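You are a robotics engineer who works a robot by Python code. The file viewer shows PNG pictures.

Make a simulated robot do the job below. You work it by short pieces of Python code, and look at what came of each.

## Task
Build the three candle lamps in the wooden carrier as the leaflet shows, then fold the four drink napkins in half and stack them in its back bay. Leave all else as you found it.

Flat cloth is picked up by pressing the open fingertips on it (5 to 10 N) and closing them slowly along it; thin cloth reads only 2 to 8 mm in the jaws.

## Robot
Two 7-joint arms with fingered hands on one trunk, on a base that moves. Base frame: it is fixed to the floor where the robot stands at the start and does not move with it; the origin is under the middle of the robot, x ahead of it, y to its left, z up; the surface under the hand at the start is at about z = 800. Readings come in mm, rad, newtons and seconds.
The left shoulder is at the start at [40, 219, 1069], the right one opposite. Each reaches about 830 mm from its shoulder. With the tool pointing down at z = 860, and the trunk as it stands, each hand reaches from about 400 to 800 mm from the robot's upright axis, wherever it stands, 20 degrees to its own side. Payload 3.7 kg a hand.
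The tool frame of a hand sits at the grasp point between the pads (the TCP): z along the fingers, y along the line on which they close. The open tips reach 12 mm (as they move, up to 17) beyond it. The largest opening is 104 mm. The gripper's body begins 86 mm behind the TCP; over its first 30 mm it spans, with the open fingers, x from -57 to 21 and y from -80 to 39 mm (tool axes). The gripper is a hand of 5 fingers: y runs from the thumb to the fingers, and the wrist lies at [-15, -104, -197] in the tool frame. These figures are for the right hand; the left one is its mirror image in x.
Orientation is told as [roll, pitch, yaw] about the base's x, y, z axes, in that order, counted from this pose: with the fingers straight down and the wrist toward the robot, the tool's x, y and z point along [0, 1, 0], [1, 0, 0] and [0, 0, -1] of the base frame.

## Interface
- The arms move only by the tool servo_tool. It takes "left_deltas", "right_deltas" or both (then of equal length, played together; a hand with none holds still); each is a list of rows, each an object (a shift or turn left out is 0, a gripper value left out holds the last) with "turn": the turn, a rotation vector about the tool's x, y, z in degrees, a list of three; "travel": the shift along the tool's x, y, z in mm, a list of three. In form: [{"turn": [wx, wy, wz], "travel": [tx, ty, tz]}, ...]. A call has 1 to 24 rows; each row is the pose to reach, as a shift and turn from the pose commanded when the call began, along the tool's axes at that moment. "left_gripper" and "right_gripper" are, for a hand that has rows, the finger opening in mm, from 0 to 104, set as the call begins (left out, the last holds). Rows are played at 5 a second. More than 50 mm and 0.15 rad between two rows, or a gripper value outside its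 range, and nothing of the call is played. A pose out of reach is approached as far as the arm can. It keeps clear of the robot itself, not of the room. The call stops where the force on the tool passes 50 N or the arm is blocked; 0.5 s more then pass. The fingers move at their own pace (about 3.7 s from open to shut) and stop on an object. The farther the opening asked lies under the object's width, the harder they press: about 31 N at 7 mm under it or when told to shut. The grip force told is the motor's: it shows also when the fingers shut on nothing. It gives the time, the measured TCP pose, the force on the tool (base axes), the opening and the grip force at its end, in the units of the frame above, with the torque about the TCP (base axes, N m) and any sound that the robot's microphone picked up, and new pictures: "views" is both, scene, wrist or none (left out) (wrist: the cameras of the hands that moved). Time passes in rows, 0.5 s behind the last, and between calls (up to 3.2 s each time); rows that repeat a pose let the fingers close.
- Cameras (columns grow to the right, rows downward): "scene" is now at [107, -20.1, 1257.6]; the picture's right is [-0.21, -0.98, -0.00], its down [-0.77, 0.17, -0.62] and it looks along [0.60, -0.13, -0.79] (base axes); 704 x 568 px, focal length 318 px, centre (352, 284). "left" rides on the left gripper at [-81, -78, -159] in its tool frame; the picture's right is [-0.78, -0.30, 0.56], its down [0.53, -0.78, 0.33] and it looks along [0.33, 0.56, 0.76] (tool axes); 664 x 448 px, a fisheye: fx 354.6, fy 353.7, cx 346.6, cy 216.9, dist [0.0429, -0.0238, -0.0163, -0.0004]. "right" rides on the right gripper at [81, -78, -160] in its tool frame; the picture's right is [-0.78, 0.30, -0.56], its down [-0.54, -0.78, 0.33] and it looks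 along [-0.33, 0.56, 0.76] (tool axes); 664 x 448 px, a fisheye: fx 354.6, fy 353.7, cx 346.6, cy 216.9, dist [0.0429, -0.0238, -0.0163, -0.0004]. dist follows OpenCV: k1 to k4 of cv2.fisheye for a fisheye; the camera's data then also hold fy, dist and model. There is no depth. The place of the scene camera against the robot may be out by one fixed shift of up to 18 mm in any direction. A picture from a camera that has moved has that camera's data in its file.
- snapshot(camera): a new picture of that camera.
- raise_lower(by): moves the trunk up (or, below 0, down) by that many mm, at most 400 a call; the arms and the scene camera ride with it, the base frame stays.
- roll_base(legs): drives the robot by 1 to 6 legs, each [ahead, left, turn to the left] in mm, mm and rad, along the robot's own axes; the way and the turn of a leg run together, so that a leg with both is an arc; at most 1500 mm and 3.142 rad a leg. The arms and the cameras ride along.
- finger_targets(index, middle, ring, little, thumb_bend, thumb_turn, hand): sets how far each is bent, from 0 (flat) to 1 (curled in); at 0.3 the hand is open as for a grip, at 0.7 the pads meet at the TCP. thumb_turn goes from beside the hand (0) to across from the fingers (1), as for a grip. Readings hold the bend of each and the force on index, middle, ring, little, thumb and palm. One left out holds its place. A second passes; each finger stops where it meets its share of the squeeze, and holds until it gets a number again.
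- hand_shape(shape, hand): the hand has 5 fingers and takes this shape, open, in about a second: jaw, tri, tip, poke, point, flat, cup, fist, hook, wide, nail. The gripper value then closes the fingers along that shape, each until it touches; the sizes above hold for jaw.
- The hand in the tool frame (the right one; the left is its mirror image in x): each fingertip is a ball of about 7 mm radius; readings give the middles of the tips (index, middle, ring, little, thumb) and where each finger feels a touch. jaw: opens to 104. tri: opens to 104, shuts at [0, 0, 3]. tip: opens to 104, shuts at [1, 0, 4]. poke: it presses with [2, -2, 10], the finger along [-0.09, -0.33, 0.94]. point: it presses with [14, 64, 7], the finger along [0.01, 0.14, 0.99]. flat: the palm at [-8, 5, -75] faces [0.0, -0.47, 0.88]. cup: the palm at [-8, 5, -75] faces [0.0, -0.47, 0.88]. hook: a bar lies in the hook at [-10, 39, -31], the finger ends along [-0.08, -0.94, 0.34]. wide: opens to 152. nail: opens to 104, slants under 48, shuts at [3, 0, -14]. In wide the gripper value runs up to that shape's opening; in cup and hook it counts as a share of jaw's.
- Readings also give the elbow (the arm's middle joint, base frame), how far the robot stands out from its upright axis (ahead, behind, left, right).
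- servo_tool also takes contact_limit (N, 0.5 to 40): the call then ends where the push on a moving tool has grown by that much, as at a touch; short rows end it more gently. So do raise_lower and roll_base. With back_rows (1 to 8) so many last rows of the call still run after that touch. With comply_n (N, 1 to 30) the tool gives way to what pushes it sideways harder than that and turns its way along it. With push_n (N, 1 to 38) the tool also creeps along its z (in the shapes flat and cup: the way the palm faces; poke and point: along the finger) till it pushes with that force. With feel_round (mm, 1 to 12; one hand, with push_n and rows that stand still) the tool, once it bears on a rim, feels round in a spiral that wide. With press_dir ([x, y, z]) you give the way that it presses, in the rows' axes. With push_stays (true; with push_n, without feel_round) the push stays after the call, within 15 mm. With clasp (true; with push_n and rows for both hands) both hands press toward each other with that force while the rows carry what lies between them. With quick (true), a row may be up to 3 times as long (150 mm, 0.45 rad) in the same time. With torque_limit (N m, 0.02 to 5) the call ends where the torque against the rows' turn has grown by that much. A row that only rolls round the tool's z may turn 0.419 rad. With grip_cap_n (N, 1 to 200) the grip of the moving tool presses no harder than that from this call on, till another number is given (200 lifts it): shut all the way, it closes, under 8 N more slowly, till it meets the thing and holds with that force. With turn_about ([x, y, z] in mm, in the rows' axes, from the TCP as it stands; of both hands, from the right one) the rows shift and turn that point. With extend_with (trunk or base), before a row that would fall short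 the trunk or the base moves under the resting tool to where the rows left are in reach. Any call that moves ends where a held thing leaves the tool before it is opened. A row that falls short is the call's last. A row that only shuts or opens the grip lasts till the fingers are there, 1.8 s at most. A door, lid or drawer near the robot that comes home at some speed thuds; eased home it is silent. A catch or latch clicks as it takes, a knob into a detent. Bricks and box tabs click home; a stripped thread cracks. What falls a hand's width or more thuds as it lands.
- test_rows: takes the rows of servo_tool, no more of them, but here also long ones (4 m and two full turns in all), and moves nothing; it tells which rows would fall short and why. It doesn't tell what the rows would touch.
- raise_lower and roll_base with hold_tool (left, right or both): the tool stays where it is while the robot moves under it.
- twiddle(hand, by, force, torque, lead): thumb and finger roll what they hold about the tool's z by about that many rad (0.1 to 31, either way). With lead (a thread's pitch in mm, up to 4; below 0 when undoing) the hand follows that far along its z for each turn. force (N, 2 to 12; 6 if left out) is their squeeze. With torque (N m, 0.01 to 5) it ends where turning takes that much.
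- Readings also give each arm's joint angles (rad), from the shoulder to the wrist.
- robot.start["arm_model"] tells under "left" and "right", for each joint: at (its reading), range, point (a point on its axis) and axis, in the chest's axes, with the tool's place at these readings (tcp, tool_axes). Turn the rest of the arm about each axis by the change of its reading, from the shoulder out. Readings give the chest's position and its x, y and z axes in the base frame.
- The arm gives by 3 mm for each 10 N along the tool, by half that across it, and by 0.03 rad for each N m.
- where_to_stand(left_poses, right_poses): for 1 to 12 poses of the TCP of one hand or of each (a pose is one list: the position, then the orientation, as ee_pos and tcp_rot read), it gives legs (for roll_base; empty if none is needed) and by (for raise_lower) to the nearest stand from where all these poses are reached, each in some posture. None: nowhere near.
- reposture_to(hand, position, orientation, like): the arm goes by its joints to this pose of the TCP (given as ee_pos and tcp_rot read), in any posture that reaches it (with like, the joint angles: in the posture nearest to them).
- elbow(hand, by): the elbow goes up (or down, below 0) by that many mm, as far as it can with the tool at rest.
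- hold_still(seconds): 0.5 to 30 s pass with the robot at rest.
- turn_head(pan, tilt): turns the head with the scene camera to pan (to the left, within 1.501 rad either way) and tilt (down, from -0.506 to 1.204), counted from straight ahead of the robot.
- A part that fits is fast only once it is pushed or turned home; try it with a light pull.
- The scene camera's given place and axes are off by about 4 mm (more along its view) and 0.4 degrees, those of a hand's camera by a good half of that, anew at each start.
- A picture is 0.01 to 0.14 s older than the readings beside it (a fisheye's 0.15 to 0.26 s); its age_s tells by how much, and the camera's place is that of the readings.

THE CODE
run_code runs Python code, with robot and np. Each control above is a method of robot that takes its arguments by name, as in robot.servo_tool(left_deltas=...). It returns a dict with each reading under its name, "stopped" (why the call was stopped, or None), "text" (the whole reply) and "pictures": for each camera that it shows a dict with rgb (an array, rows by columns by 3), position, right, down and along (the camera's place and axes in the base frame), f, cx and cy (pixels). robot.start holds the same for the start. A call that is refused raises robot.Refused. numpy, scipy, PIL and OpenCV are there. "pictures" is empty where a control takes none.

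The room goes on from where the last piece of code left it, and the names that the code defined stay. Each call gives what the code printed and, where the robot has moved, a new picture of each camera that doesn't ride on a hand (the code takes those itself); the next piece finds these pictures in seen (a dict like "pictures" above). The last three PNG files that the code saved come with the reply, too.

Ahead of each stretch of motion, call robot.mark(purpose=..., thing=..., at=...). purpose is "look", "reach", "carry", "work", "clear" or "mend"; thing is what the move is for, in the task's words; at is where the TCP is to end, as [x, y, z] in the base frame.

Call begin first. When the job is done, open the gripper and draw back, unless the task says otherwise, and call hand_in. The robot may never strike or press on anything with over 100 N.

Request:
begin()

```text
The code runs in /workdir/runs/start0.
time: 0.0
left_ee_pos: [484.9, 62.5, 1028.4]
left_tcp_rot: [-0.007, -0.002, 0.005]
left_force: [0.0, 0.0, 0.0]
left_wrist_torque: [0.0, 0.0, 0.0]
left_gripper_width: 103.6
left_grip_force: 0.0
left_shape: jaw
left_bend: [0.3, 0.3, 0.3, 0.3, 0.3, 0.97]
left_finger forces: [0.0, 0.1, 0.0, 0.0, 0.0, 0.0]
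left_fingertips: [[-5.8, 58.1, 2.5], [11.4, 59.1, 4.1], [27.8, 59.8, 0.0], [42.9, 58.3, -19.3], [-0.6, -59.4, 1.5]]
left_joint angles: [1.817, 0.501, -1.339, 1.855, 1.241, -1.691, 1.302]
left_elbow: [318.0, 355.0, 1143.0]
right_ee_pos: [442.7, -317.2, 935.0]
right_tcp_rot: [0.007, -0.007, 0.002]
right_force: [0.0, 0.0, 0.0]
right_wrist_torque: [0.0, 0.0, 0.0]
right_gripper_width: 103.6
right_grip_force: 0.0
right_shape: jaw
right_bend: [0.3, 0.3, 0.3, 0.3, 0.3, 0.97]
right_finger forces: [0.0, 0.0, 0.0, 0.0, 0.0, 0.0]
right_fingertips: [[5.8, 58.4, 3.1], [-10.5, 58.5, 3.7], [-27.0, 59.1, -0.4], [-42.9, 57.0, -20.0], [0.0, -58.7, 2.4]]
right_joint angles: [0.716, 1.059, -0.264, 2.164, 1.047, -1.703, 0.644]
right_elbow: [159.9, -493.1, 961.1]
trunk travel left (down, up): [-306.0, 165.0]
robot x, y, heading: [-1.6, -2.0, -0.001]
stands out: [560.0, 400.0, 420.0, 570.0]
chest position: [1.7, -1.2, 1068.2]
chest axes: [[1.0, 0.0001, -0.0015], [-0.0001, 1.0, 0.0011], [0.0015, -0.0011, 1.0]]
head pan, tilt: [-0.216, 0.906]
at 0 s; pictures: scene
```

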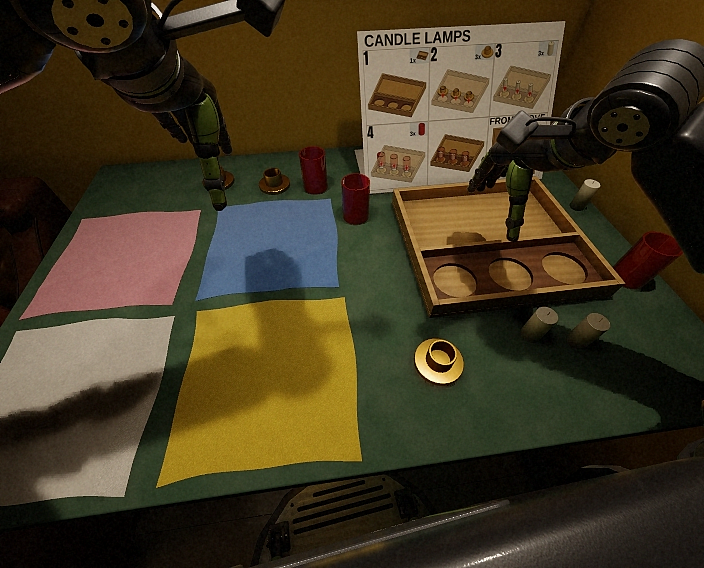

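```python
import numpy as np, cv2, json
from PIL import Image
print(robot.start.keys())
print(robot.start['arm_model'])
P0={}
for c in ['scene','left','right']:
    r=robot.snapshot(camera=c)
    p=r['pictures'][c]; P0[c]=p
    print(c,{k:v for k,v in p.items() if k!='rgb'})
def save(p,name,box=None,s=2,gamma=1.0):
    im=p['rgb'] if isinstance(p,dict) else p
    im=np.asarray(im).astype(np.uint8)
    if gamma!=1.0: im=(255*(im/255.)**gamma).astype(np.uint8)
    if box: im=im[box[1]:box[3],box[0]:box[2]]
    im=cv2.resize(im,None,fx=s,fy=s,interpolation=cv2.INTER_CUBIC)
    Image.fromarray(im).save(name)
save(P0['scene'],'a.png',(340,10,600,210),5,0.8)
save(P0['left'],'b.png',None,2,0.8)
save(P0['right'],'c.png',None,2,0.8)
```

```text
dict_keys(['stopped', 'text', 'time', 'left_ee_pos', 'left_tcp_rot', 'left_force', 'left_wrist_torque', 'left_gripper_width', 'left_grip_force', 'left_shape', 'left_bend', 'left_finger forces', 'left_fingertips', 'left_joint angles', 'left_elbow', 'right_ee_pos', 'right_tcp_rot', 'right_force', 'right_wrist_torque', 'right_gripper_width', 'right_grip_force', 'right_shape', 'right_bend', 'right_finger forces', 'right_fingertips', 'right_joint angles', 'right_elbow', 'trunk travel left (down, up)', 'robot x, y, heading', 'stands out', 'chest position', 'chest axes', 'head pan, tilt', 'pictures', 'arm_model'])
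{'left': {'at': [1.81636, 0.50126, -1.33884, 1.85546, 1.24006, -1.69157, 1.30114], 'range': [[-1.15192, 2.96706], [-0.40143, 2.56563], [-2.56563, 2.56563], [0.03491, 2.51327], [-2.86234, 2.86234], [-2.00713, 2.00713], [-3.00197, 3.00197]], 'point': [[38.4, 151.8, 0.5], [38.4, 220.3, 0.4], [119.3, 266.1, 20.8], [316.1, 355.8, 75.0], [348.0, 270.8, 105.8], [376.4, 80.9, 158.5], [409.7, 80.7, 114.7]], 'axis': [[0.0, -1.0, 0.0011], [-0.2445, 0.0011, 0.9696], [-0.8504, -0.4807, -0.2139], [0.3451, -0.2026, -0.9164], [-0.1425, 0.9538, -0.2645], [-0.7654, -0.2756, -0.5816], [-0.6059, 0.0038, 0.7956]], 'slides': [False, False, False, False, False, False, False], 'tcp': [481.9, 64.8, -38.1], 'tool_axes': [[-0.0054, 0.9999, -0.0089], [1.0, 0.0054, 0.005], [0.0051, -0.0088, -0.9999]]}, 'right': {'at': [0.71646, 1.05889, -0.26354, 2.16491, 1.04755, -1.70344, 0.6449], 'range': [[-1.15192, 2.96706], [-0.40143, 2.56563], [-2.56563, 2.56563], [0.03491, 2.51327], [-2.86234, 2.86234], [-2.00713, 2.00713], [-3.00197, 3.00197]], 'point': [[38.4, -149.4, 0.8], [38.4, -217.9, 0.9], [69.1, -300.9, -34.1], [158.2, -492.0, -106.6], [224.5, -449.4, -52.1], [333.2, -331.0, 65.4], [366.7, -330.8, 21.8]], 'axis': [[0.0, -1.0, 0.0011], [-0.7532, -0.0007, -0.6578], [0.3222, -0.8722, -0.368], [-0.3574, -0.4721, 0.8059], [0.546, 0.5944, 0.5904], [0.4777, -0.7998, 0.3635], [0.61, 0.0043, -0.7924]], 'slides': [False, False, False, False, False, False, False], 'tcp': [439.6, -315.0, -130.7], 'tool_axes': [[-0.0018, 1.0, 0.004], [0.9999, 0.0018, 0.0103], [0.0103, 0.004, -0.9999]]}}
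scene {'position': array([ 107. ,  -20.1, 1257.6]), 'right': array([-2.141e-01, -9.768e-01, -8.000e-04]), 'down': array([-0.7696,  0.1692, -0.6157]), 'along': array([ 0.6016, -0.1312, -0.788 ]), 'f': 318.0, 'cx': 352.0, 'cy': 284.0, 'age_s': 0.035}
left {'position': array([ 406.9,  -17.4, 1188.1]), 'right': array([-0.2904, -0.781 , -0.5529]), 'down': array([-0.7787,  0.5287, -0.3378]), 'along': array([ 0.5561,  0.3325, -0.7617]), 'f': 354.6, 'cx': 346.6, 'cy': 216.9, 'fy': 353.7, 'dist': array([ 0.0429, -0.0238, -0.0163, -0.0004]), 'model': 'fisheye', 'age_s': 0.23}
right {'position': array([ 363.8, -237.4, 1093.6]), 'right': array([ 0.2929, -0.7796,  0.5537]), 'down': array([-0.7732, -0.5337, -0.3424]), 'along': array([ 0.5625, -0.3278, -0.7591]), 'f': 354.6, 'cx': 346.6, 'cy': 216.9, 'fy': 353.7, 'dist': array([ 0.0429, -0.0238, -0.0163, -0.0004]), 'model': 'fisheye', 'age_s': 0.211}
at 0 s; pictures: a.png, b.png, c.png
```

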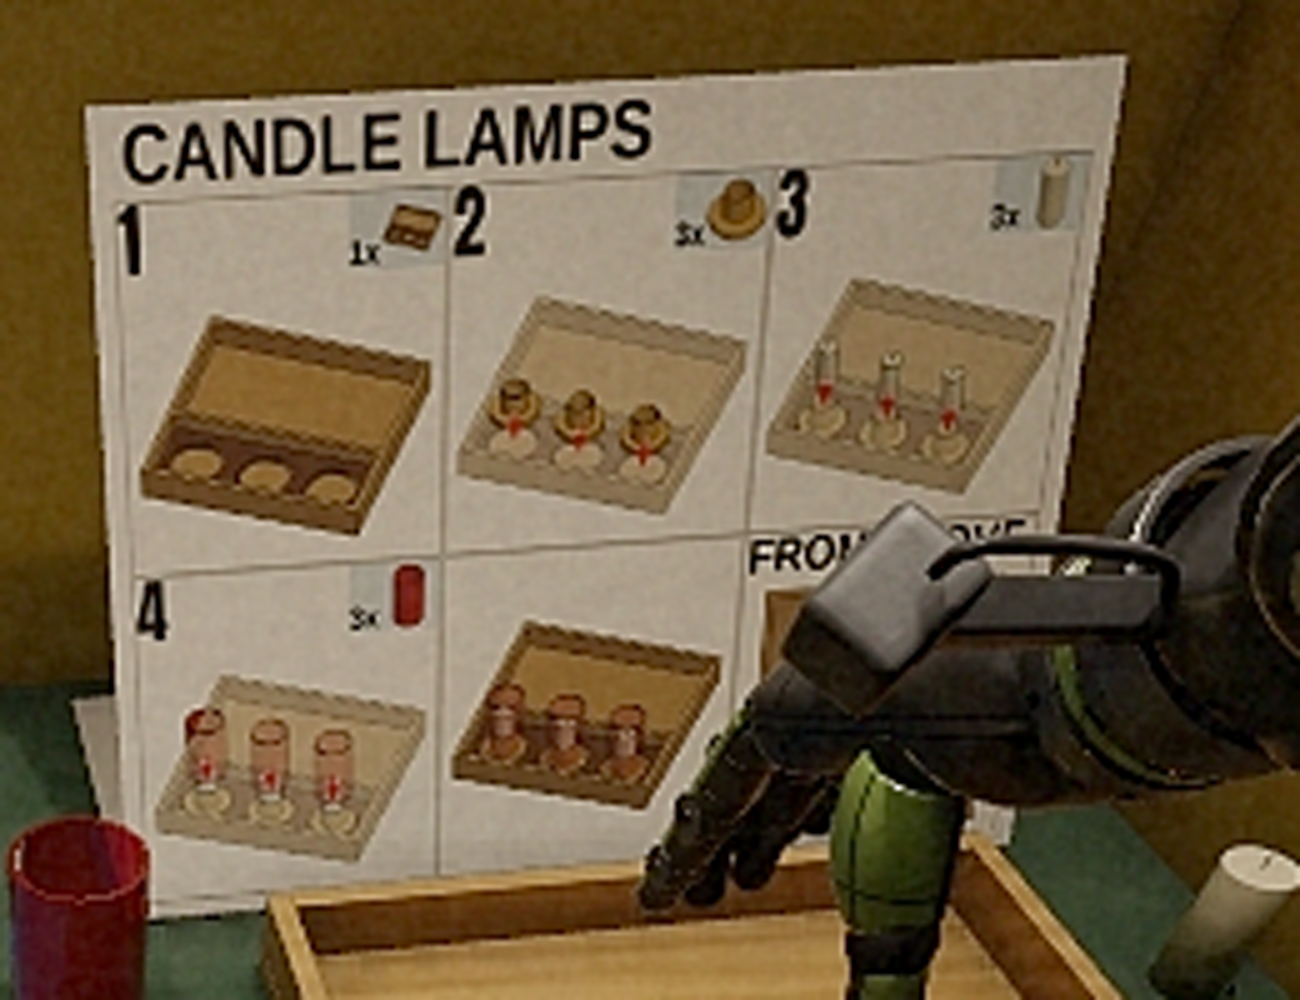

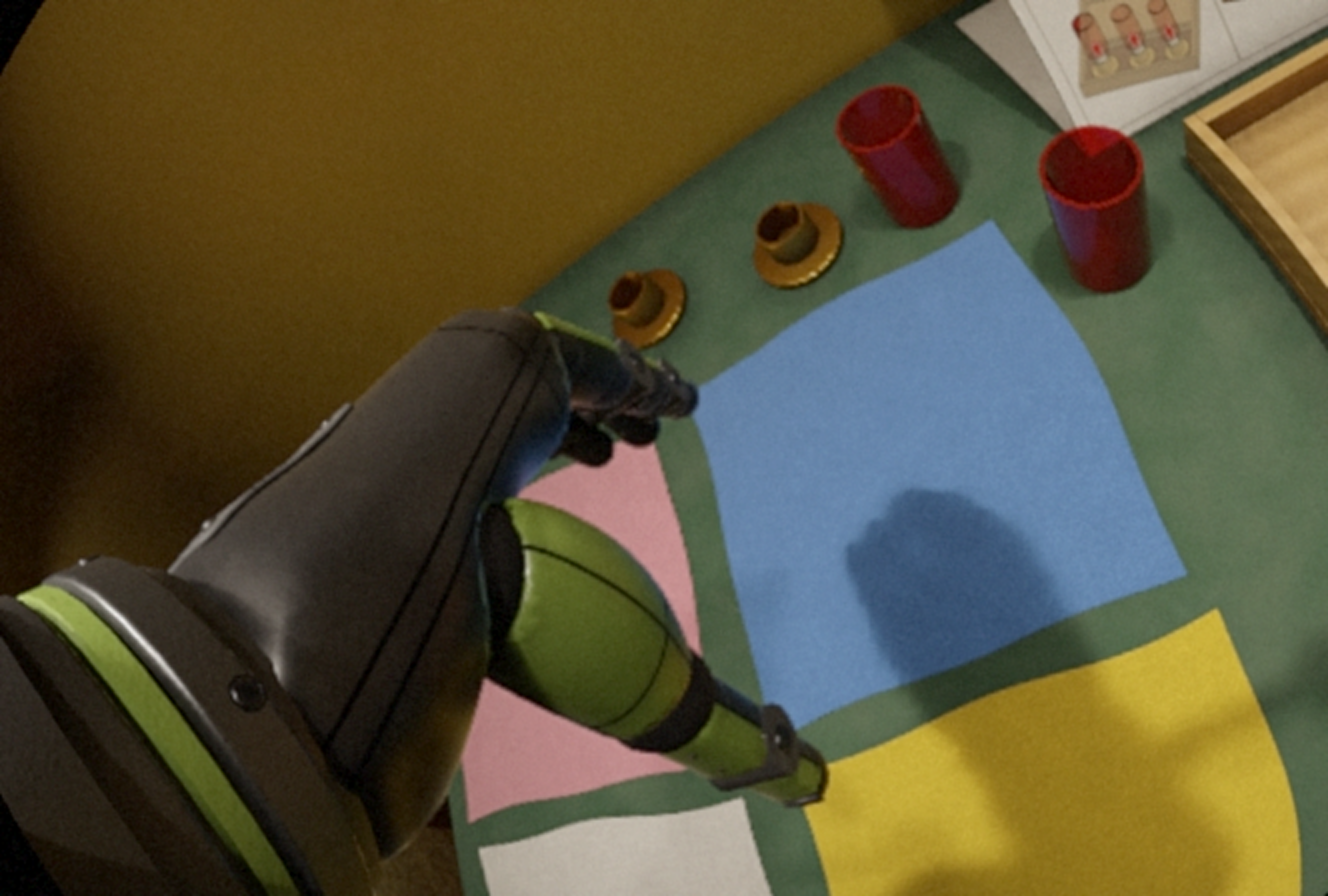

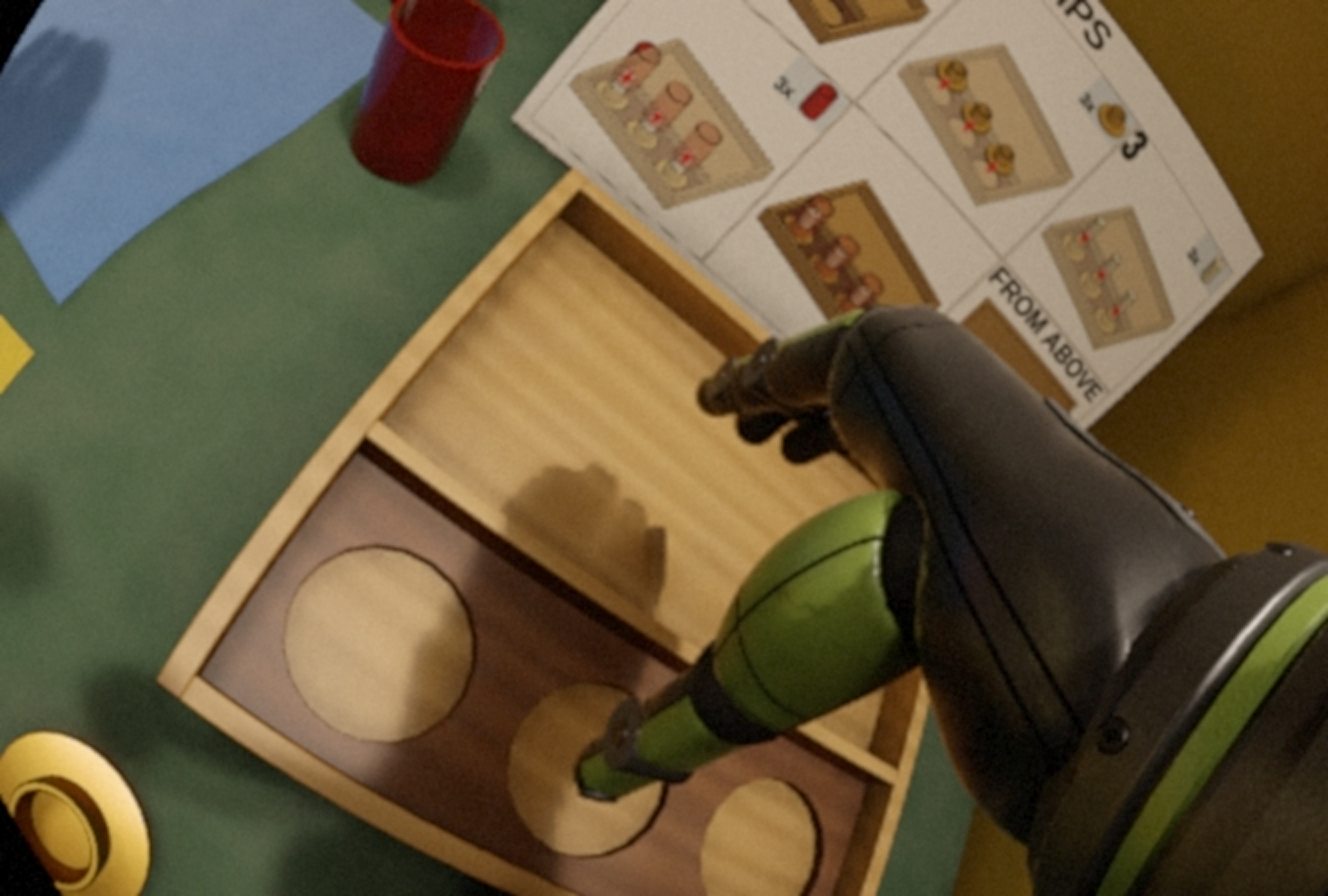

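```python
from scipy.spatial.transform import Rotation as Rot
def ray(p,u,v):
    if p.get('model')=='fisheye':
        x=(u-p['cx'])/p['f']; y=(v-p['cy'])/p['fy']
        td=np.hypot(x,y); k=p['dist']; t=td
        for _ in range(20):
            t-= (t*(1+k[0]*t**2+k[1]*t**4+k[2]*t**6+k[3]*t**8)-td)/(1+3*k[0]*t**2+5*k[1]*t**4+7*k[2]*t**6+9*k[3]*t**8)
        s=np.sin(t)/max(td,1e-9)
        d=x*s*np.array(p['right'])+y*s*np.array(p['down'])+np.cos(t)*np.array(p['along'])
    else:
        d=(u-p['cx'])/p['f']*np.array(p['right'])+(v-p['cy'])/p['f']*np.array(p['down'])+np.array(p['along'])
    return d/np.linalg.norm(d)
def onz(p,u,v,z):
    d=ray(p,u,v); o=np.array(p['position']); return o+d*(z-o[2])/d[2]
def proj(p,X):
    X=np.atleast_2d(np.array(X,float))-np.array(p['position'])
    x=X@np.array(p['right']); y=X@np.array(p['down']); z=X@np.array(p['along'])
    if p.get('model')=='fisheye':
        r=np.hypot(x,y); t=np.arctan2(r,z); k=p['dist']
        td=t*(1+k[0]*t**2+k[1]*t**4+k[2]*t**6+k[3]*t**8)
        return np.c_[p['cx']+p['f']*td*x/np.maximum(r,1e-9),p['cy']+p['fy']*td*y/np.maximum(r,1e-9)]
    return np.c_[p['cx']+p['f']*x/z,p['cy']+p['f']*y/z]
def tri(obs):
    A=np.zeros((3,3));b=np.zeros(3)
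    for p,u,v in obs:
        d=ray(p,u,v);M=np.eye(3)-np.outer(d,d);A+=M;b+=M@np.array(p['position'])
    X=np.linalg.solve(A,b)
    res=[np.linalg.norm(np.cross(X-np.array(p['position']),ray(p,u,v))) for p,u,v in obs]
    return X.round(1),np.round(res,1)
def grid(p,name,box,s=5,gamma=0.8,step=10,curves=None):
    im=np.asarray(p['rgb'] if isinstance(p,dict) else p).astype(np.float32)
    im=(255*(im/255.)**gamma).clip(0,255).astype(np.uint8)
    im=im[box[1]:box[3],box[0]:box[2]]
    im=cv2.resize(im,None,fx=s,fy=s,interpolation=cv2.INTER_CUBIC).copy()
    f=lambda u,v:(int(round((u-box[0]+.5)*s-.5)),int(round((v-box[1]+.5)*s-.5)))
    if step:
      for u in range((box[0]//step+1)*step,box[2],step):
        x=f(u,0)[0]; cv2.line(im,(x,0),(x,8),(255,255,255),1)
        if (u//step)%2==0: cv2.putText(im,str(u),(x-12,20),0,0.4,(255,255,255),1)
      for v in range((box[1]//step+1)*step,box[3],step):
        y=f(0,v)[1]; cv2.line(im,(0,y),(8,y),(255,255,255),1)
        if (v//step)%2==0: cv2.putText(im,str(v),(10,y+4),0,0.4,(255,255,255),1)
    for c in (curves or []):
        uv=proj(p,c)
        if len(uv)==1: cv2.drawMarker(im,f(*uv[0]),(0,255,255),0,10,1)
        else: cv2.polylines(im,[np.array([f(*q) for q in uv],np.int32)],False,(0,255,255),1,cv2.LINE_AA)
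    Image.fromarray(im).save(name)
def circ(x,y,z,r,n=48):
    a=np.linspace(0,2*np.pi,n); return np.c_[x+r*np.cos(a),y+r*np.sin(a),np.full(n,z)]
def avg(cam,n=6):
    ps=[robot.snapshot(camera=cam)['pictures'][cam] for _ in range(n)]
    p=dict(ps[-1]); p['rgb']=np.mean([q['rgb'] for q in ps],0).astype(np.uint8); return p
for c in ['scene','left','right']: P0[c]=avg(c)
S,L,Rr=P0['scene'],P0['left'],P0['right']
grid(S,'a.png',(380,160,704,400),4)
grid(S,'b.png',(180,130,400,250),6)
grid(L,'c.png',(290,20,600,190),4)
print(tri([(S,331,199),(L,496,110)]),tri([(S,338,286),(L,593,287)]),tri([(S,344,297),(L,609,304)]),tri([(S,174,316),(L,372,399)]),tri([(S,19,319),(L,235,411)]))
print(tri([(S,338,286),(Rr,30,152)]),tri([(S,344,297),(Rr,17,176)]),tri([(L,593,287),(Rr,30,152)]),tri([(S,393,190),(L,593,60),(Rr,287,85)]))
```

```text
(array([683.1, -98.6, 820.4]), array([0., 0.])) (array([443.7, -70.1, 818.1]), array([1.7, 1.7])) (array([420.7, -76.3, 814.9]), array([1.9, 1.9])) (array([444.3, 203.2, 810.2]), array([4.1, 4.1])) (array([493.1, 452.3, 808.1]), array([4.3, 4.3]))
(array([450.1, -71. , 805.6]), array([2.7, 2.7])) (array([425.7, -76.4, 804.8]), array([1.7, 1.7])) (array([446.1, -73.8, 807.2]), array([1.2, 1.2])) (array([ 644.4, -229.3,  847.9]), array([3.7, 1.1, 2.9]))
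at 0 s; pictures: a.png, b.png, c.png
```

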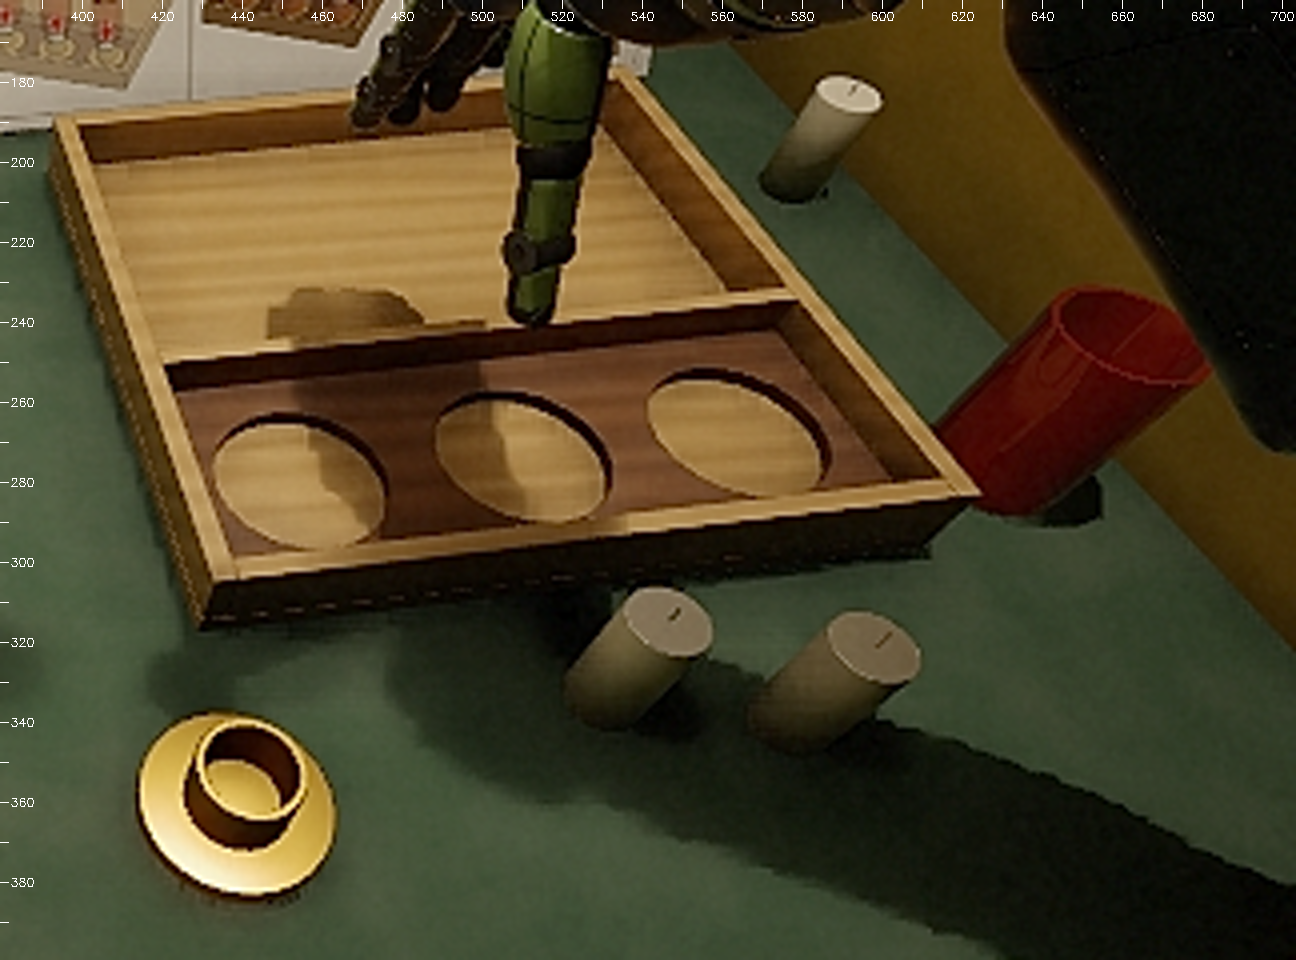

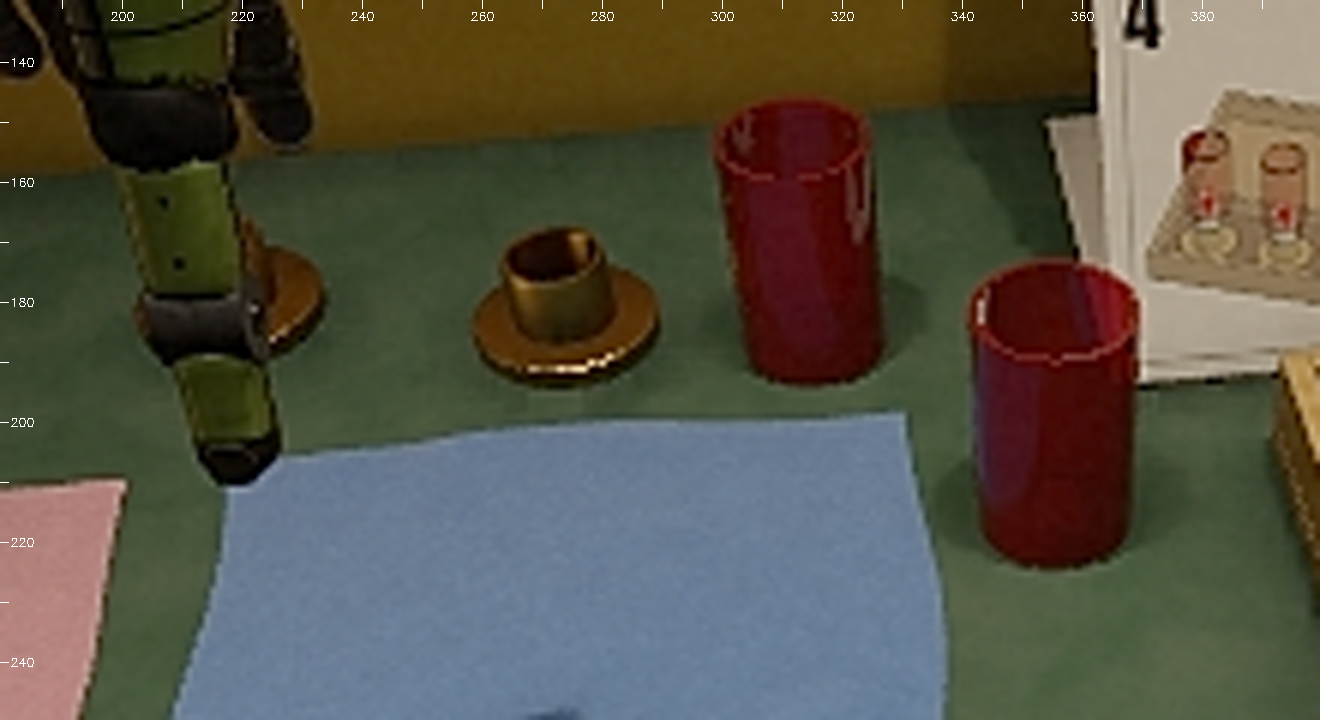

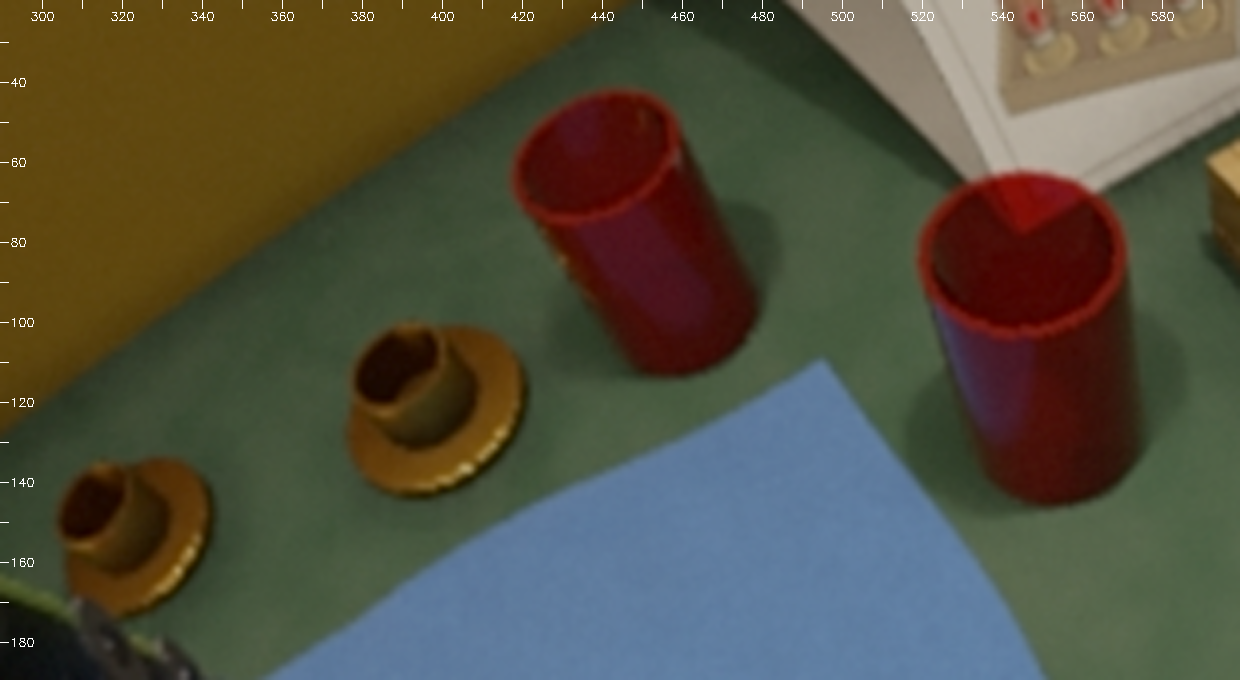

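```python
def patches(items,name,h=12,s=10,cols=5,gamma=0.8):
    tiles=[]
    for p,u,v in items:
        im=np.asarray(p['rgb']).astype(np.float32); im=(255*(im/255.)**gamma).astype(np.uint8)
        M=np.array([[s,0,(h-u)*s],[0,s,(h-v)*s]],np.float32)
        t=cv2.warpAffine(im,M,(2*h*s,2*h*s),flags=cv2.INTER_CUBIC).copy()
        cv2.drawMarker(t,(h*s,h*s),(0,255,255),0,14,1); cv2.putText(t,f"{u:.1f},{v:.1f}",(4,14),0,0.45,(255,255,255),1)
        t[-1]=0;t[:,-1]=0
        tiles.append(t)
    while len(tiles)%cols: tiles.append(tiles[0]*0)
    Image.fromarray(np.vstack([np.hstack(tiles[i:i+cols]) for i in range(0,len(tiles),cols)])).save(name)
patches([(S,330.5,198.3),(S,338.5,286.5),(S,344.5,297),(S,174,316),(S,19,319),(S,17,331),(S,393,188.5),(S,431,304),(S,420.5,251),(S,579,234.5),(S,195,300),(S,197,311),(S,173,305),(S,200.5,210),(S,82,218),(S,362,461),(S,156,487),(S,125,497),(S,624,283),(S,534,176)],'a.png')
patches([(L,495.5,109.5),(L,593,287),(L,609,304),(L,372,399),(L,235,411),(L,239.5,424),(L,591.5,60),(L,348,193),(L,564,68),(L,477,10),
(Rr,30,152),(Rr,17,176),(Rr,287,84),(Rr,79,341),(Rr,182,218),(Rr,447,391),(Rr,256,60),(Rr,631,127),(Rr,100,338),(Rr,281,109)],'b.png')
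grid(Rr,'c.png',(0,180,480,448),2)
```

```text
at 0 s; pictures: a.png, b.png, c.png
```

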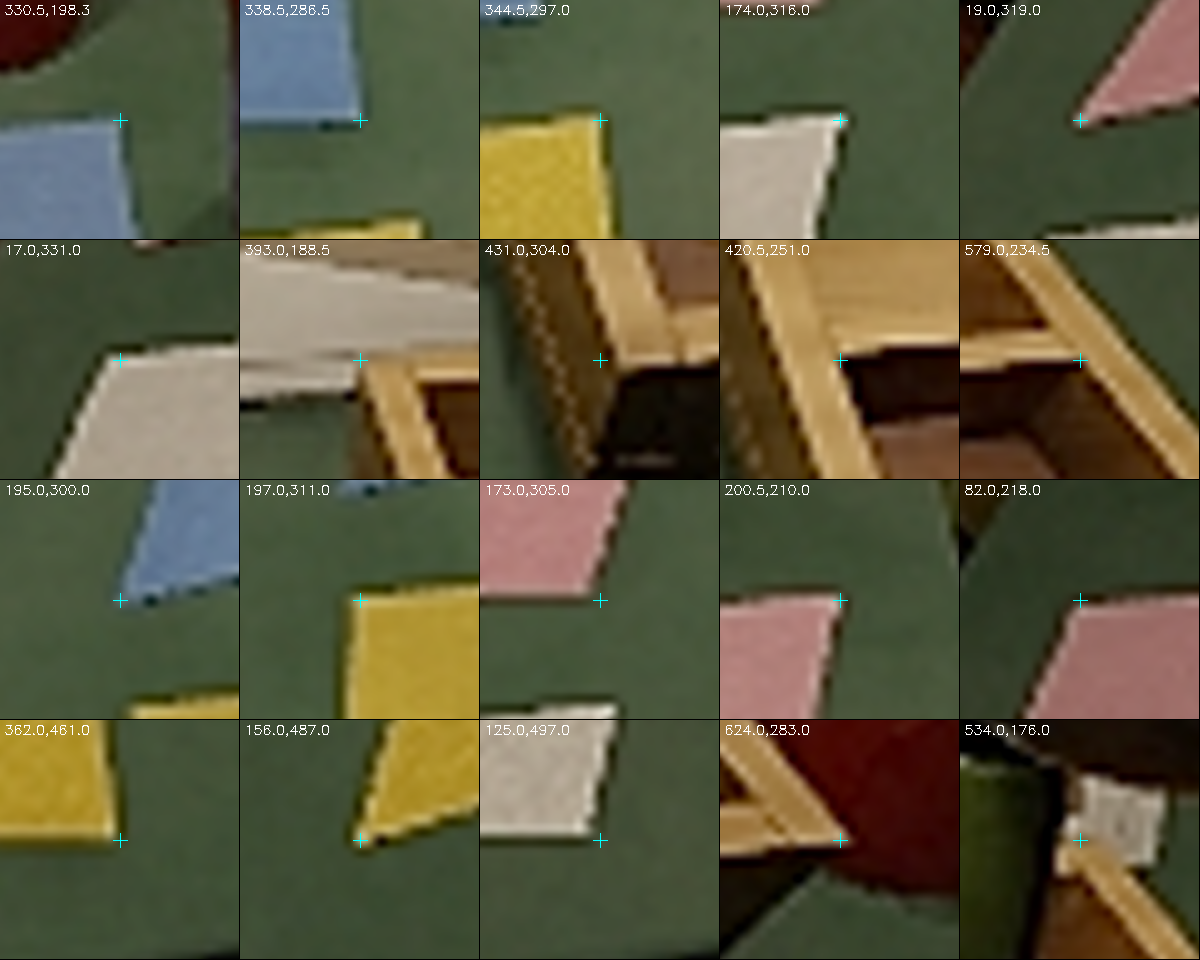

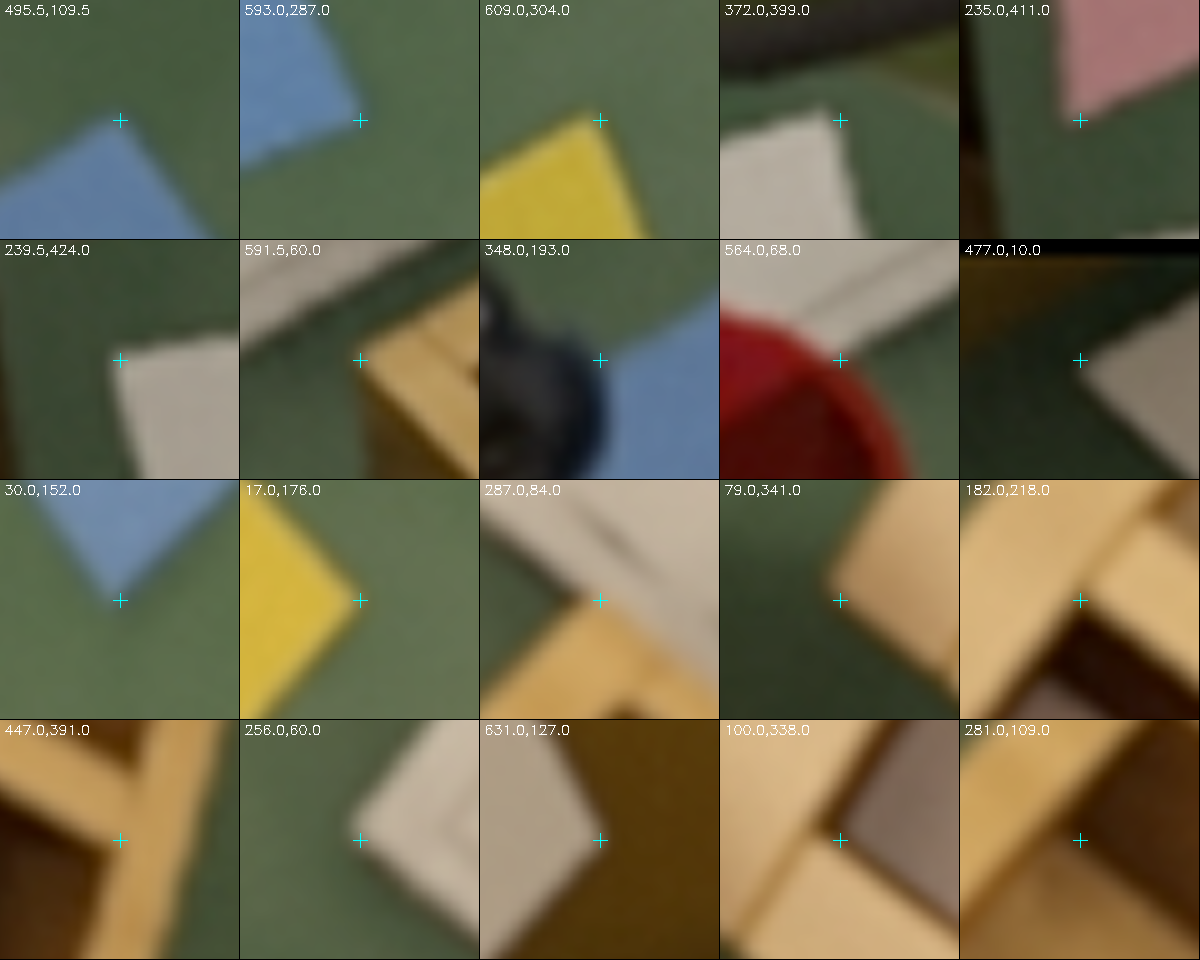

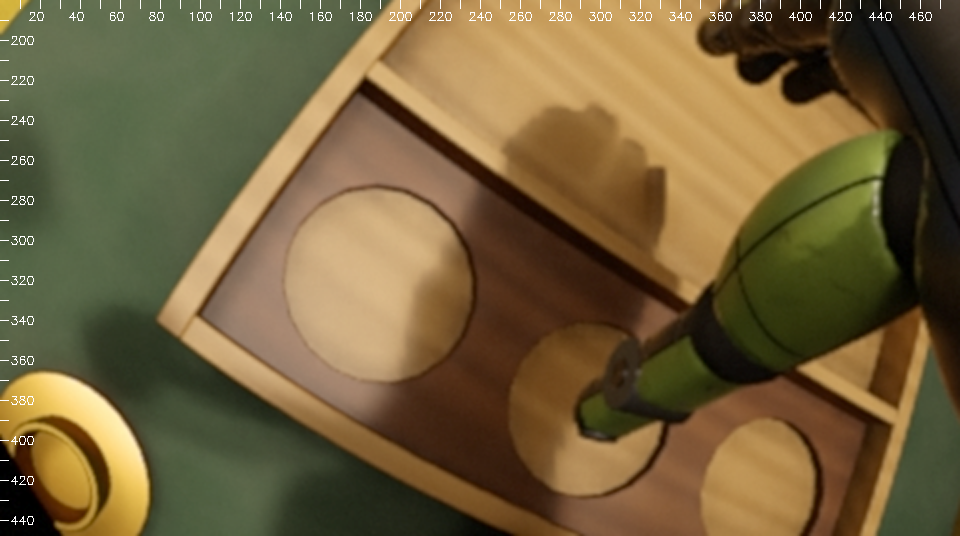

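```python
from scipy.optimize import least_squares
def adj(p,d):
    q=dict(p); R=Rot.from_rotvec(np.radians(d[3:6]))
    q['position']=np.array(p['position'])+d[:3]
    for k in('right','down','along'): q[k]=R.apply(p[k])
    return q
cams=[S,L,Rr]
pts=[('t',{0:(330.3,198.2),1:(495.4,108.7)}),('t',{0:(338.6,286.6),1:(593,287),2:(29.4,152.4)}),('t',{0:(344.6,296.5),1:(608.4,303),2:(17,176)}),
('t',{0:(174.4,315.5),1:(370.8,397.8)}),('t',{0:(18.7,319.5),1:(233.6,411.8)}),('t',{0:(15.8,330.6),1:(238.5,423.3)}),
('r',{0:(392.8,188.4),1:(591.4,59.8),2:(286.7,82.8)}),('r',{0:(432.8,305),2:(77.6,339.5)}),('r',{0:(420.5,251),2:(182,218)}),('r',{0:(579.4,234.8),2:(446.2,391.6)}),
('f',{0:(565.3,21.3),2:(631.5,126.7)}),('t',{0:(354,149.3),1:(477,11)})]
def res(x):
    cs=[adj(c,x[6*i:6*i+6]) for i,c in enumerate(cams)]
    zt,zr=x[18:20]; X=x[20:].reshape(-1,3); r=[]
    for (k,o),Xi in zip(pts,X):
        for i,uv in o.items(): r+=list((proj(cs[i],Xi)[0]-uv)/0.5)
        if k=='t': r.append((Xi[2]-zt)/1.)
        if k=='r': r.append((Xi[2]-zr)/.3)
    r+=list(x[0:3]/10)+list(x[3:6]/.3)+list(x[6:9]/2.5)+list(x[9:12]/.35)+list(x[12:15]/2.5)+list(x[15:18]/.35)
    return np.array(r)
X0=np.array([tri([(cams[i],*uv) for i,uv in o.items()])[0] for k,o in pts])
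sol=least_squares(res,np.r_[np.zeros(18),805,840,X0.ravel()])
np.set_printoptions(suppress=True,precision=2,linewidth=160)
print(sol.x[:18].reshape(3,6),sol.x[18:20],sol.cost); print(sol.x[20:].reshape(-1,3)); print(sol.fun.round(1))
cov=np.linalg.inv(sol.jac.T@sol.jac); print(np.sqrt(np.diag(cov))[:20])
Sc,Lc,Rc=[adj(c,sol.x[6*i:6*i+6]) for i,c in enumerate(cams)]
def Rof(rot): return Rot.from_euler('xyz',rot).as_matrix()@np.array([[0,1,0],[1,0,0],[0,0,-1.]]).T
st=robot.start
tips=[]
for h in('left','right'):
    R=Rof(st[h+'_tcp_rot']); T=np.array(st[h+'_ee_pos'])+np.array(st[h+'_fingertips'])@R.T
    print(h,T,proj(Sc,T)); tips+= [t[None] for t in T]
grid(Sc,'a.png',(150,100,560,260),3,curves=tips)
```

```text
[[-1.44 -4.97 -6.85  0.28  0.06  0.02]
 [ 0.91  0.69 -0.95  0.1  -0.04 -0.03]
 [-0.82 -0.38  1.37 -0.43  0.13  0.03]] [801.44 840.76] 4.391938230302816
[[ 700.05 -101.96  801.3 ]
 [ 446.74  -72.91  801.41]
 [ 423.52  -78.69  801.68]
 [ 447.65  205.9   801.15]
 [ 494.35  457.47  801.9 ]
 [ 473.11  453.83  801.17]
 [ 650.59 -231.17  840.79]
 [ 349.91 -205.11  840.74]
 [ 464.06 -225.64  840.75]
 [ 438.67 -525.41  840.75]
 [ 790.38 -604.3  1071.89]
 [ 890.72 -199.74  801.49]]
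[-0.3 -0.4  0.2  0.1 -0.1  0.   0.3 -0.  -0.4 -0.3  0.  -0.  -0.4 -0.1  0.   0.1  0.3  0.1  0.2  0.2 -0.4 -0.1  0.3 -0.3 -0.4  0.4  0.6 -0.6  0.5  0.3 -0.2
 -0.4  0.4 -0.3  0.1  0.1 -0.3  0.4  0.3  0.1  0.1  0.6  0.1 -0.2 -0.2 -0.1 -0.1 -0.3 -0.   0.1 -0.  -0.3  0.1  0.2  0.1 -0.   0.3  0.1 -0.1 -0.2 -0.1  0.4
 -0.  -0.2  0.  -0.1 -0.5 -0.7  0.9  0.2  0.1  0.4  0.3 -0.4  0.3 -0.1 -0.1 -0.3 -0.2  0.5 -1.2  0.4  0.1]
[4.46 2.89 3.06 0.17 0.19 0.2  2.01 2.29 1.95 0.21 0.27 0.21 1.99 2.34 1.99 0.25 0.25 0.21 5.42 4.79]
left [[ 543.03   56.97 1026.06]
 [ 543.95   74.17 1024.34]
 [ 544.56   90.6  1028.33]
 [ 542.95  105.82 1047.52]
 [ 425.51   61.59 1026.79]] [[224.38 147.19]
 [211.72 149.54]
 [197.98 147.93]
 [179.7  135.69]
 [217.1  200.48]]
right [[ 501.11 -311.26  932.35]
 [ 501.25 -327.56  931.64]
 [ 501.85 -344.08  935.62]
 [ 499.65 -360.13  955.1 ]
 [ 384.02 -317.3   932.19]] [[471.07 188.15]
 [480.03 187.15]
 [489.83 183.56]
 [503.72 172.61]
 [510.78 235.8 ]]
at 0 s; pictures: a.png
```

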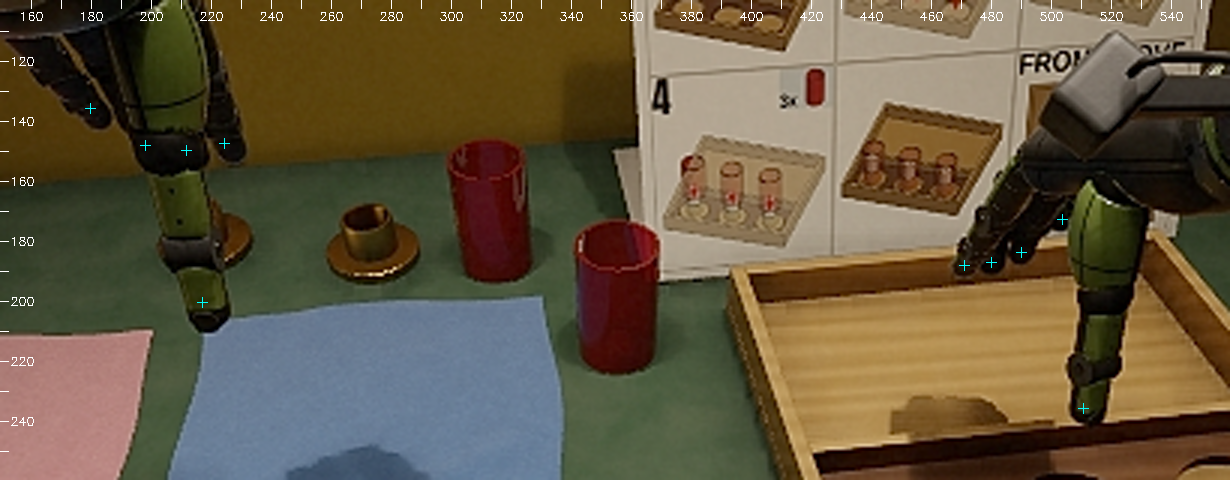

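```python
ZT=801.
def cp(box,s,pts): return [(box[0]+(x+.5)/s-.5,box[1]+(y+.5)/s-.5) for x,y in pts]
def fitc(obs,z=None,r=None,z0=820):
    p,uv=obs[0]; Q=np.array([onz(p,u,v,z or z0) for u,v in uv]); c=Q.mean(0)
    def f(x):
        zz=z if z is not None else x[2]; rr=r if r is not None else x[3]
        o=[np.linalg.norm(onz(p,u,v,zz)[:2]-x[:2])-rr for p,uv in obs for u,v in uv]
        return np.r_[o,1e-4*(x[2]-(z or z0)),1e-4*(x[3]-(r or 20))]
    s=least_squares(f,[c[0],c[1],z or z0,r or 20]); return s.x.round(1),np.abs(s.fun).max().round(1)
A=((380,160),4);B=((180,130),6);C=((290,20),4);D=((0,180),2)
print('h1 rim',fitc([(Sc,cp(*A,[(196,760),(212,728),(245,718),(285,735),(306,780),(295,810),(262,821),(215,800)]))],z=831))
print('h1 base',fitc([(Sc,cp(*A,[(138,790),(160,733),(215,712),(315,760),(336,815),(310,872),(255,893),(180,868)]))],z=807))
print('h2 rim',fitc([(Sc,cp(*B,[(502,268),(520,238),(562,226),(595,236),(604,255),(585,278),(545,286),(515,281)])),(Lc,cp(*C,[(352,385),(368,345),(408,322),(440,335),(445,360),(420,395),(385,412),(362,405)]))]))
print('h2 base',fitc([(Sc,cp(*B,[(473,328),(495,290),(625,270),(659,308),(635,350),(560,374),(495,362)])),(Lc,cp(*C,[(348,430),(455,325),(505,342),(522,390),(490,452),(415,490),(368,475)]))]))
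print('g1 rim',fitc([(Sc,cp(*B,[(714,145),(740,110),(797,97),(850,108),(870,135),(845,168),(785,180),(735,170)])),(Lc,cp(*C,[(513,178),(545,120),(622,89),(668,105),(681,140),(645,195),(570,222),(528,210)]))]))
print('g2 rim',fitc([(Sc,cp(*B,[(968,315),(990,277),(1057,257),(1120,275),(1141,312),(1115,348),(1052,362),(990,348)])),(Lc,cp(*C,[(920,262),(945,203),(1022,171),(1100,197),(1126,250),(1100,308),(1020,338),(945,315)]))]))
print('rec1',fitc([(Sc,cp(*A,[(212,470),(228,430),(280,412),(345,430),(387,495),(372,535),(320,549),(245,525)])),(Rc,cp(*D,[(284,285),(305,220),(378,185),(445,210),(476,285),(452,350),(385,382),(312,355)]))]))
print('rec2',fitc([(Sc,cp(*A,[(433,440),(450,405),(500,391),(570,410),(613,475),(598,510),(470,498)])),(Rc,cp(*D,[(509,410),(528,355),(590,322),(660,445),(630,482),(585,497),(530,470)]))]))
print('rec3',fitc([(Sc,cp(*A,[(645,405),(660,378),(705,367),(780,390),(831,455),(818,485),(770,497),(690,468)])),(Rc,cp(*D,[(701,490),(720,440),(770,418),(808,440),(821,490),(810,528)]))]))
for z in (850,860,870):
  print(z,'c1',fitc([(Sc,cp(*A,[(623,612),(633,592),(660,587),(697,603),(713,635),(704,654),(678,658),(640,641)]))],z=z),
  'c2',fitc([(Sc,cp(*A,[(827,637),(836,617),(860,611),(900,627),(921,662),(912,681),(886,686),(845,667)]))],z=z),
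  'c3',fitc([(Sc,cp(*A,[(816,88),(824,77),(842,75),(870,84),(882,102),(874,112),(857,114),(828,104)]))],z=z))
print('c1 base',fitc([(Sc,cp(*A,[(565,685),(570,703),(585,720),(612,730),(635,724)]))],z=ZT),'c2 base',fitc([(Sc,cp(*A,[(748,712),(755,730),(770,745),(795,753),(820,748)]))],z=ZT),'c3 base',fitc([(Sc,cp(*A,[(761,180),(768,193),(795,203),(815,198)]))],z=ZT))
print('g3',fitc([(Sc,cp(*A,[(1051,315),(1062,294),(1095,285),(1150,297),(1195,330),(1200,380),(1165,385),(1090,362)]))],z=897))
for n,c in dict(blue=[(330.3,198.2),(338.6,286.6),(195,300.3),(218,206.5)],yel=[(344.6,296.5),(361.5,460.7),(155.7,487.5),(196.2,310.5)],pink=[(200.5,209.5),(172,304.6),(18.7,319.5),(81.7,218.5)],white=[(174.4,315.5),(123.8,496.5),(15.8,330.6)]).items():
    print(n,np.array([onz(Sc,u,v,ZT+.5) for u,v in c])[:,:2].tolist().__repr__()[:0],np.array([onz(Sc,u,v,ZT+.5) for u,v in c])[:,:2].round().tolist())
print([onz(Sc,u,v,840.8).round() for u,v in[(624.5,283.3),(534,176),(398.5,191),(530,179),(419.5,248.3),(576,231.7)]])
def top(p,name,x0,x1,y0,y1,z,s=1.5,gamma=.8,curves=None):
    xs=np.arange(x1,x0,-1/s); ys=np.arange(y1,y0,-1/s); XX,YY=np.meshgrid(xs,ys,indexing='ij')
    uv=proj(p,np.c_[XX.ravel(),YY.ravel(),np.full(XX.size,z)]).astype(np.float32).reshape(*XX.shape,2)
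    im=cv2.remap(np.asarray(p['rgb']).astype(np.uint8),uv[...,0],uv[...,1],cv2.INTER_CUBIC)
    im=(255*(im/255.)**gamma).astype(np.uint8); o=im.copy()
    stp=100 if s<2.5 else 20
    for x in range(int(np.ceil(x0/stp))*stp,int(x1),stp):
        r=int((x1-x)*s); cv2.line(o,(0,r),(im.shape[1],r),(255,255,255),1); cv2.putText(im,str(x),(2,r-2),0,.4,(255,255,255))
    for y in range(int(np.ceil(y0/stp))*stp,int(y1),stp):
        c=int((y1-y)*s); cv2.line(o,(c,0),(c,im.shape[0]),(255,255,255),1); cv2.putText(im,str(y),(c+2,12),0,.4,(255,255,255))
    im=cv2.addWeighted(im,.8,o,.2,0)
    for c in (curves or []):
        c=np.array(c); cv2.polylines(im,[np.c_[(y1-c[:,1])*s,(x1-c[:,0])*s].round().astype(np.int32)],False,(0,255,255),1,cv2.LINE_AA)
    if name: Image.fromarray(im).save(name)
    return im
top(Sc,'a.png',100,1000,-800,600,ZT,1.0)
```

```text
h1 rim (array([ 276.9, -193. ,  831. ,   19.7]), np.float64(0.6))
h1 base (array([ 276.6, -192.2,  807. ,   36.2]), np.float64(0.3))
h2 rim (array([776.7,  18.4, 835.8,  19.3]), np.float64(1.4))
h2 base (array([777.5,  18.2, 808.4,  36.2]), np.float64(1.1))
g1 rim (array([748.8, -75. , 887.3,  27.9]), np.float64(0.7))
g2 rim (array([ 627.3, -143.5,  887.4,   28.1]), np.float64(1.2))
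rec1 (array([ 404.6, -269.9,  820.7,   37.7]), np.float64(1.1))
rec2 (array([ 395.6, -369.7,  821.4,   37.3]), np.float64(1.7))
rec3 (array([ 385.9, -466.2,  824.8,   37.3]), np.float64(1.1))
850 c1 (array([ 291.2, -358.1,  850. ,   15.7]), np.float64(0.4)) c2 (array([ 265. , -424.4,  850. ,   15.8]), np.float64(0.6)) c3 (array([ 563.5, -640.2,  850. ,   16.9]), np.float64(1.3))
860 c1 (array([ 286.5, -349.8,  860. ,   15.3]), np.float64(0.3)) c2 (array([ 261. , -414.4,  860. ,   15.4]), np.float64(0.6)) c3 (array([ 552.1, -624.9,  860. ,   16.5]), np.float64(1.2))
870 c1 (array([ 281.9, -341.5,  870. ,   14.9]), np.float64(0.3)) c2 (array([ 257. , -404.5,  870. ,   15. ]), np.float64(0.5)) c3 (array([ 540.7, -609.5,  870. ,   16. ]), np.float64(1.2))
c1 base (array([ 287.6, -353.2,  801. ,   14.4]), np.float64(0.2)) c2 base (array([ 262.2, -416.7,  801. ,   13.7]), np.float64(0.4)) c3 base (array([ 551.6, -626.1,  801. ,   14. ]), np.float64(0.2))
g3 (array([ 348.6, -570. ,  897. ,   27.4]), np.float64(1.4))
blue  [[699.0, -102.0], [447.0, -73.0], [472.0, 175.0], [725.0, 146.0]]
yel  [[423.0, -79.0], [172.0, -49.0], [197.0, 198.0], [449.0, 171.0]]
pink  [[723.0, 183.0], [471.0, 213.0], [495.0, 458.0], [748.0, 431.0]]
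white  [[447.0, 206.0], [196.0, 234.0], [473.0, 454.0]]
[array([ 323., -524.,  841.]), array([ 625., -548.,  841.]), array([ 639., -240.,  841.]), array([ 617., -533.,  841.]), array([ 470., -226.,  841.]), array([ 447., -525.,  841.])]
at 0 s; pictures: a.png
```

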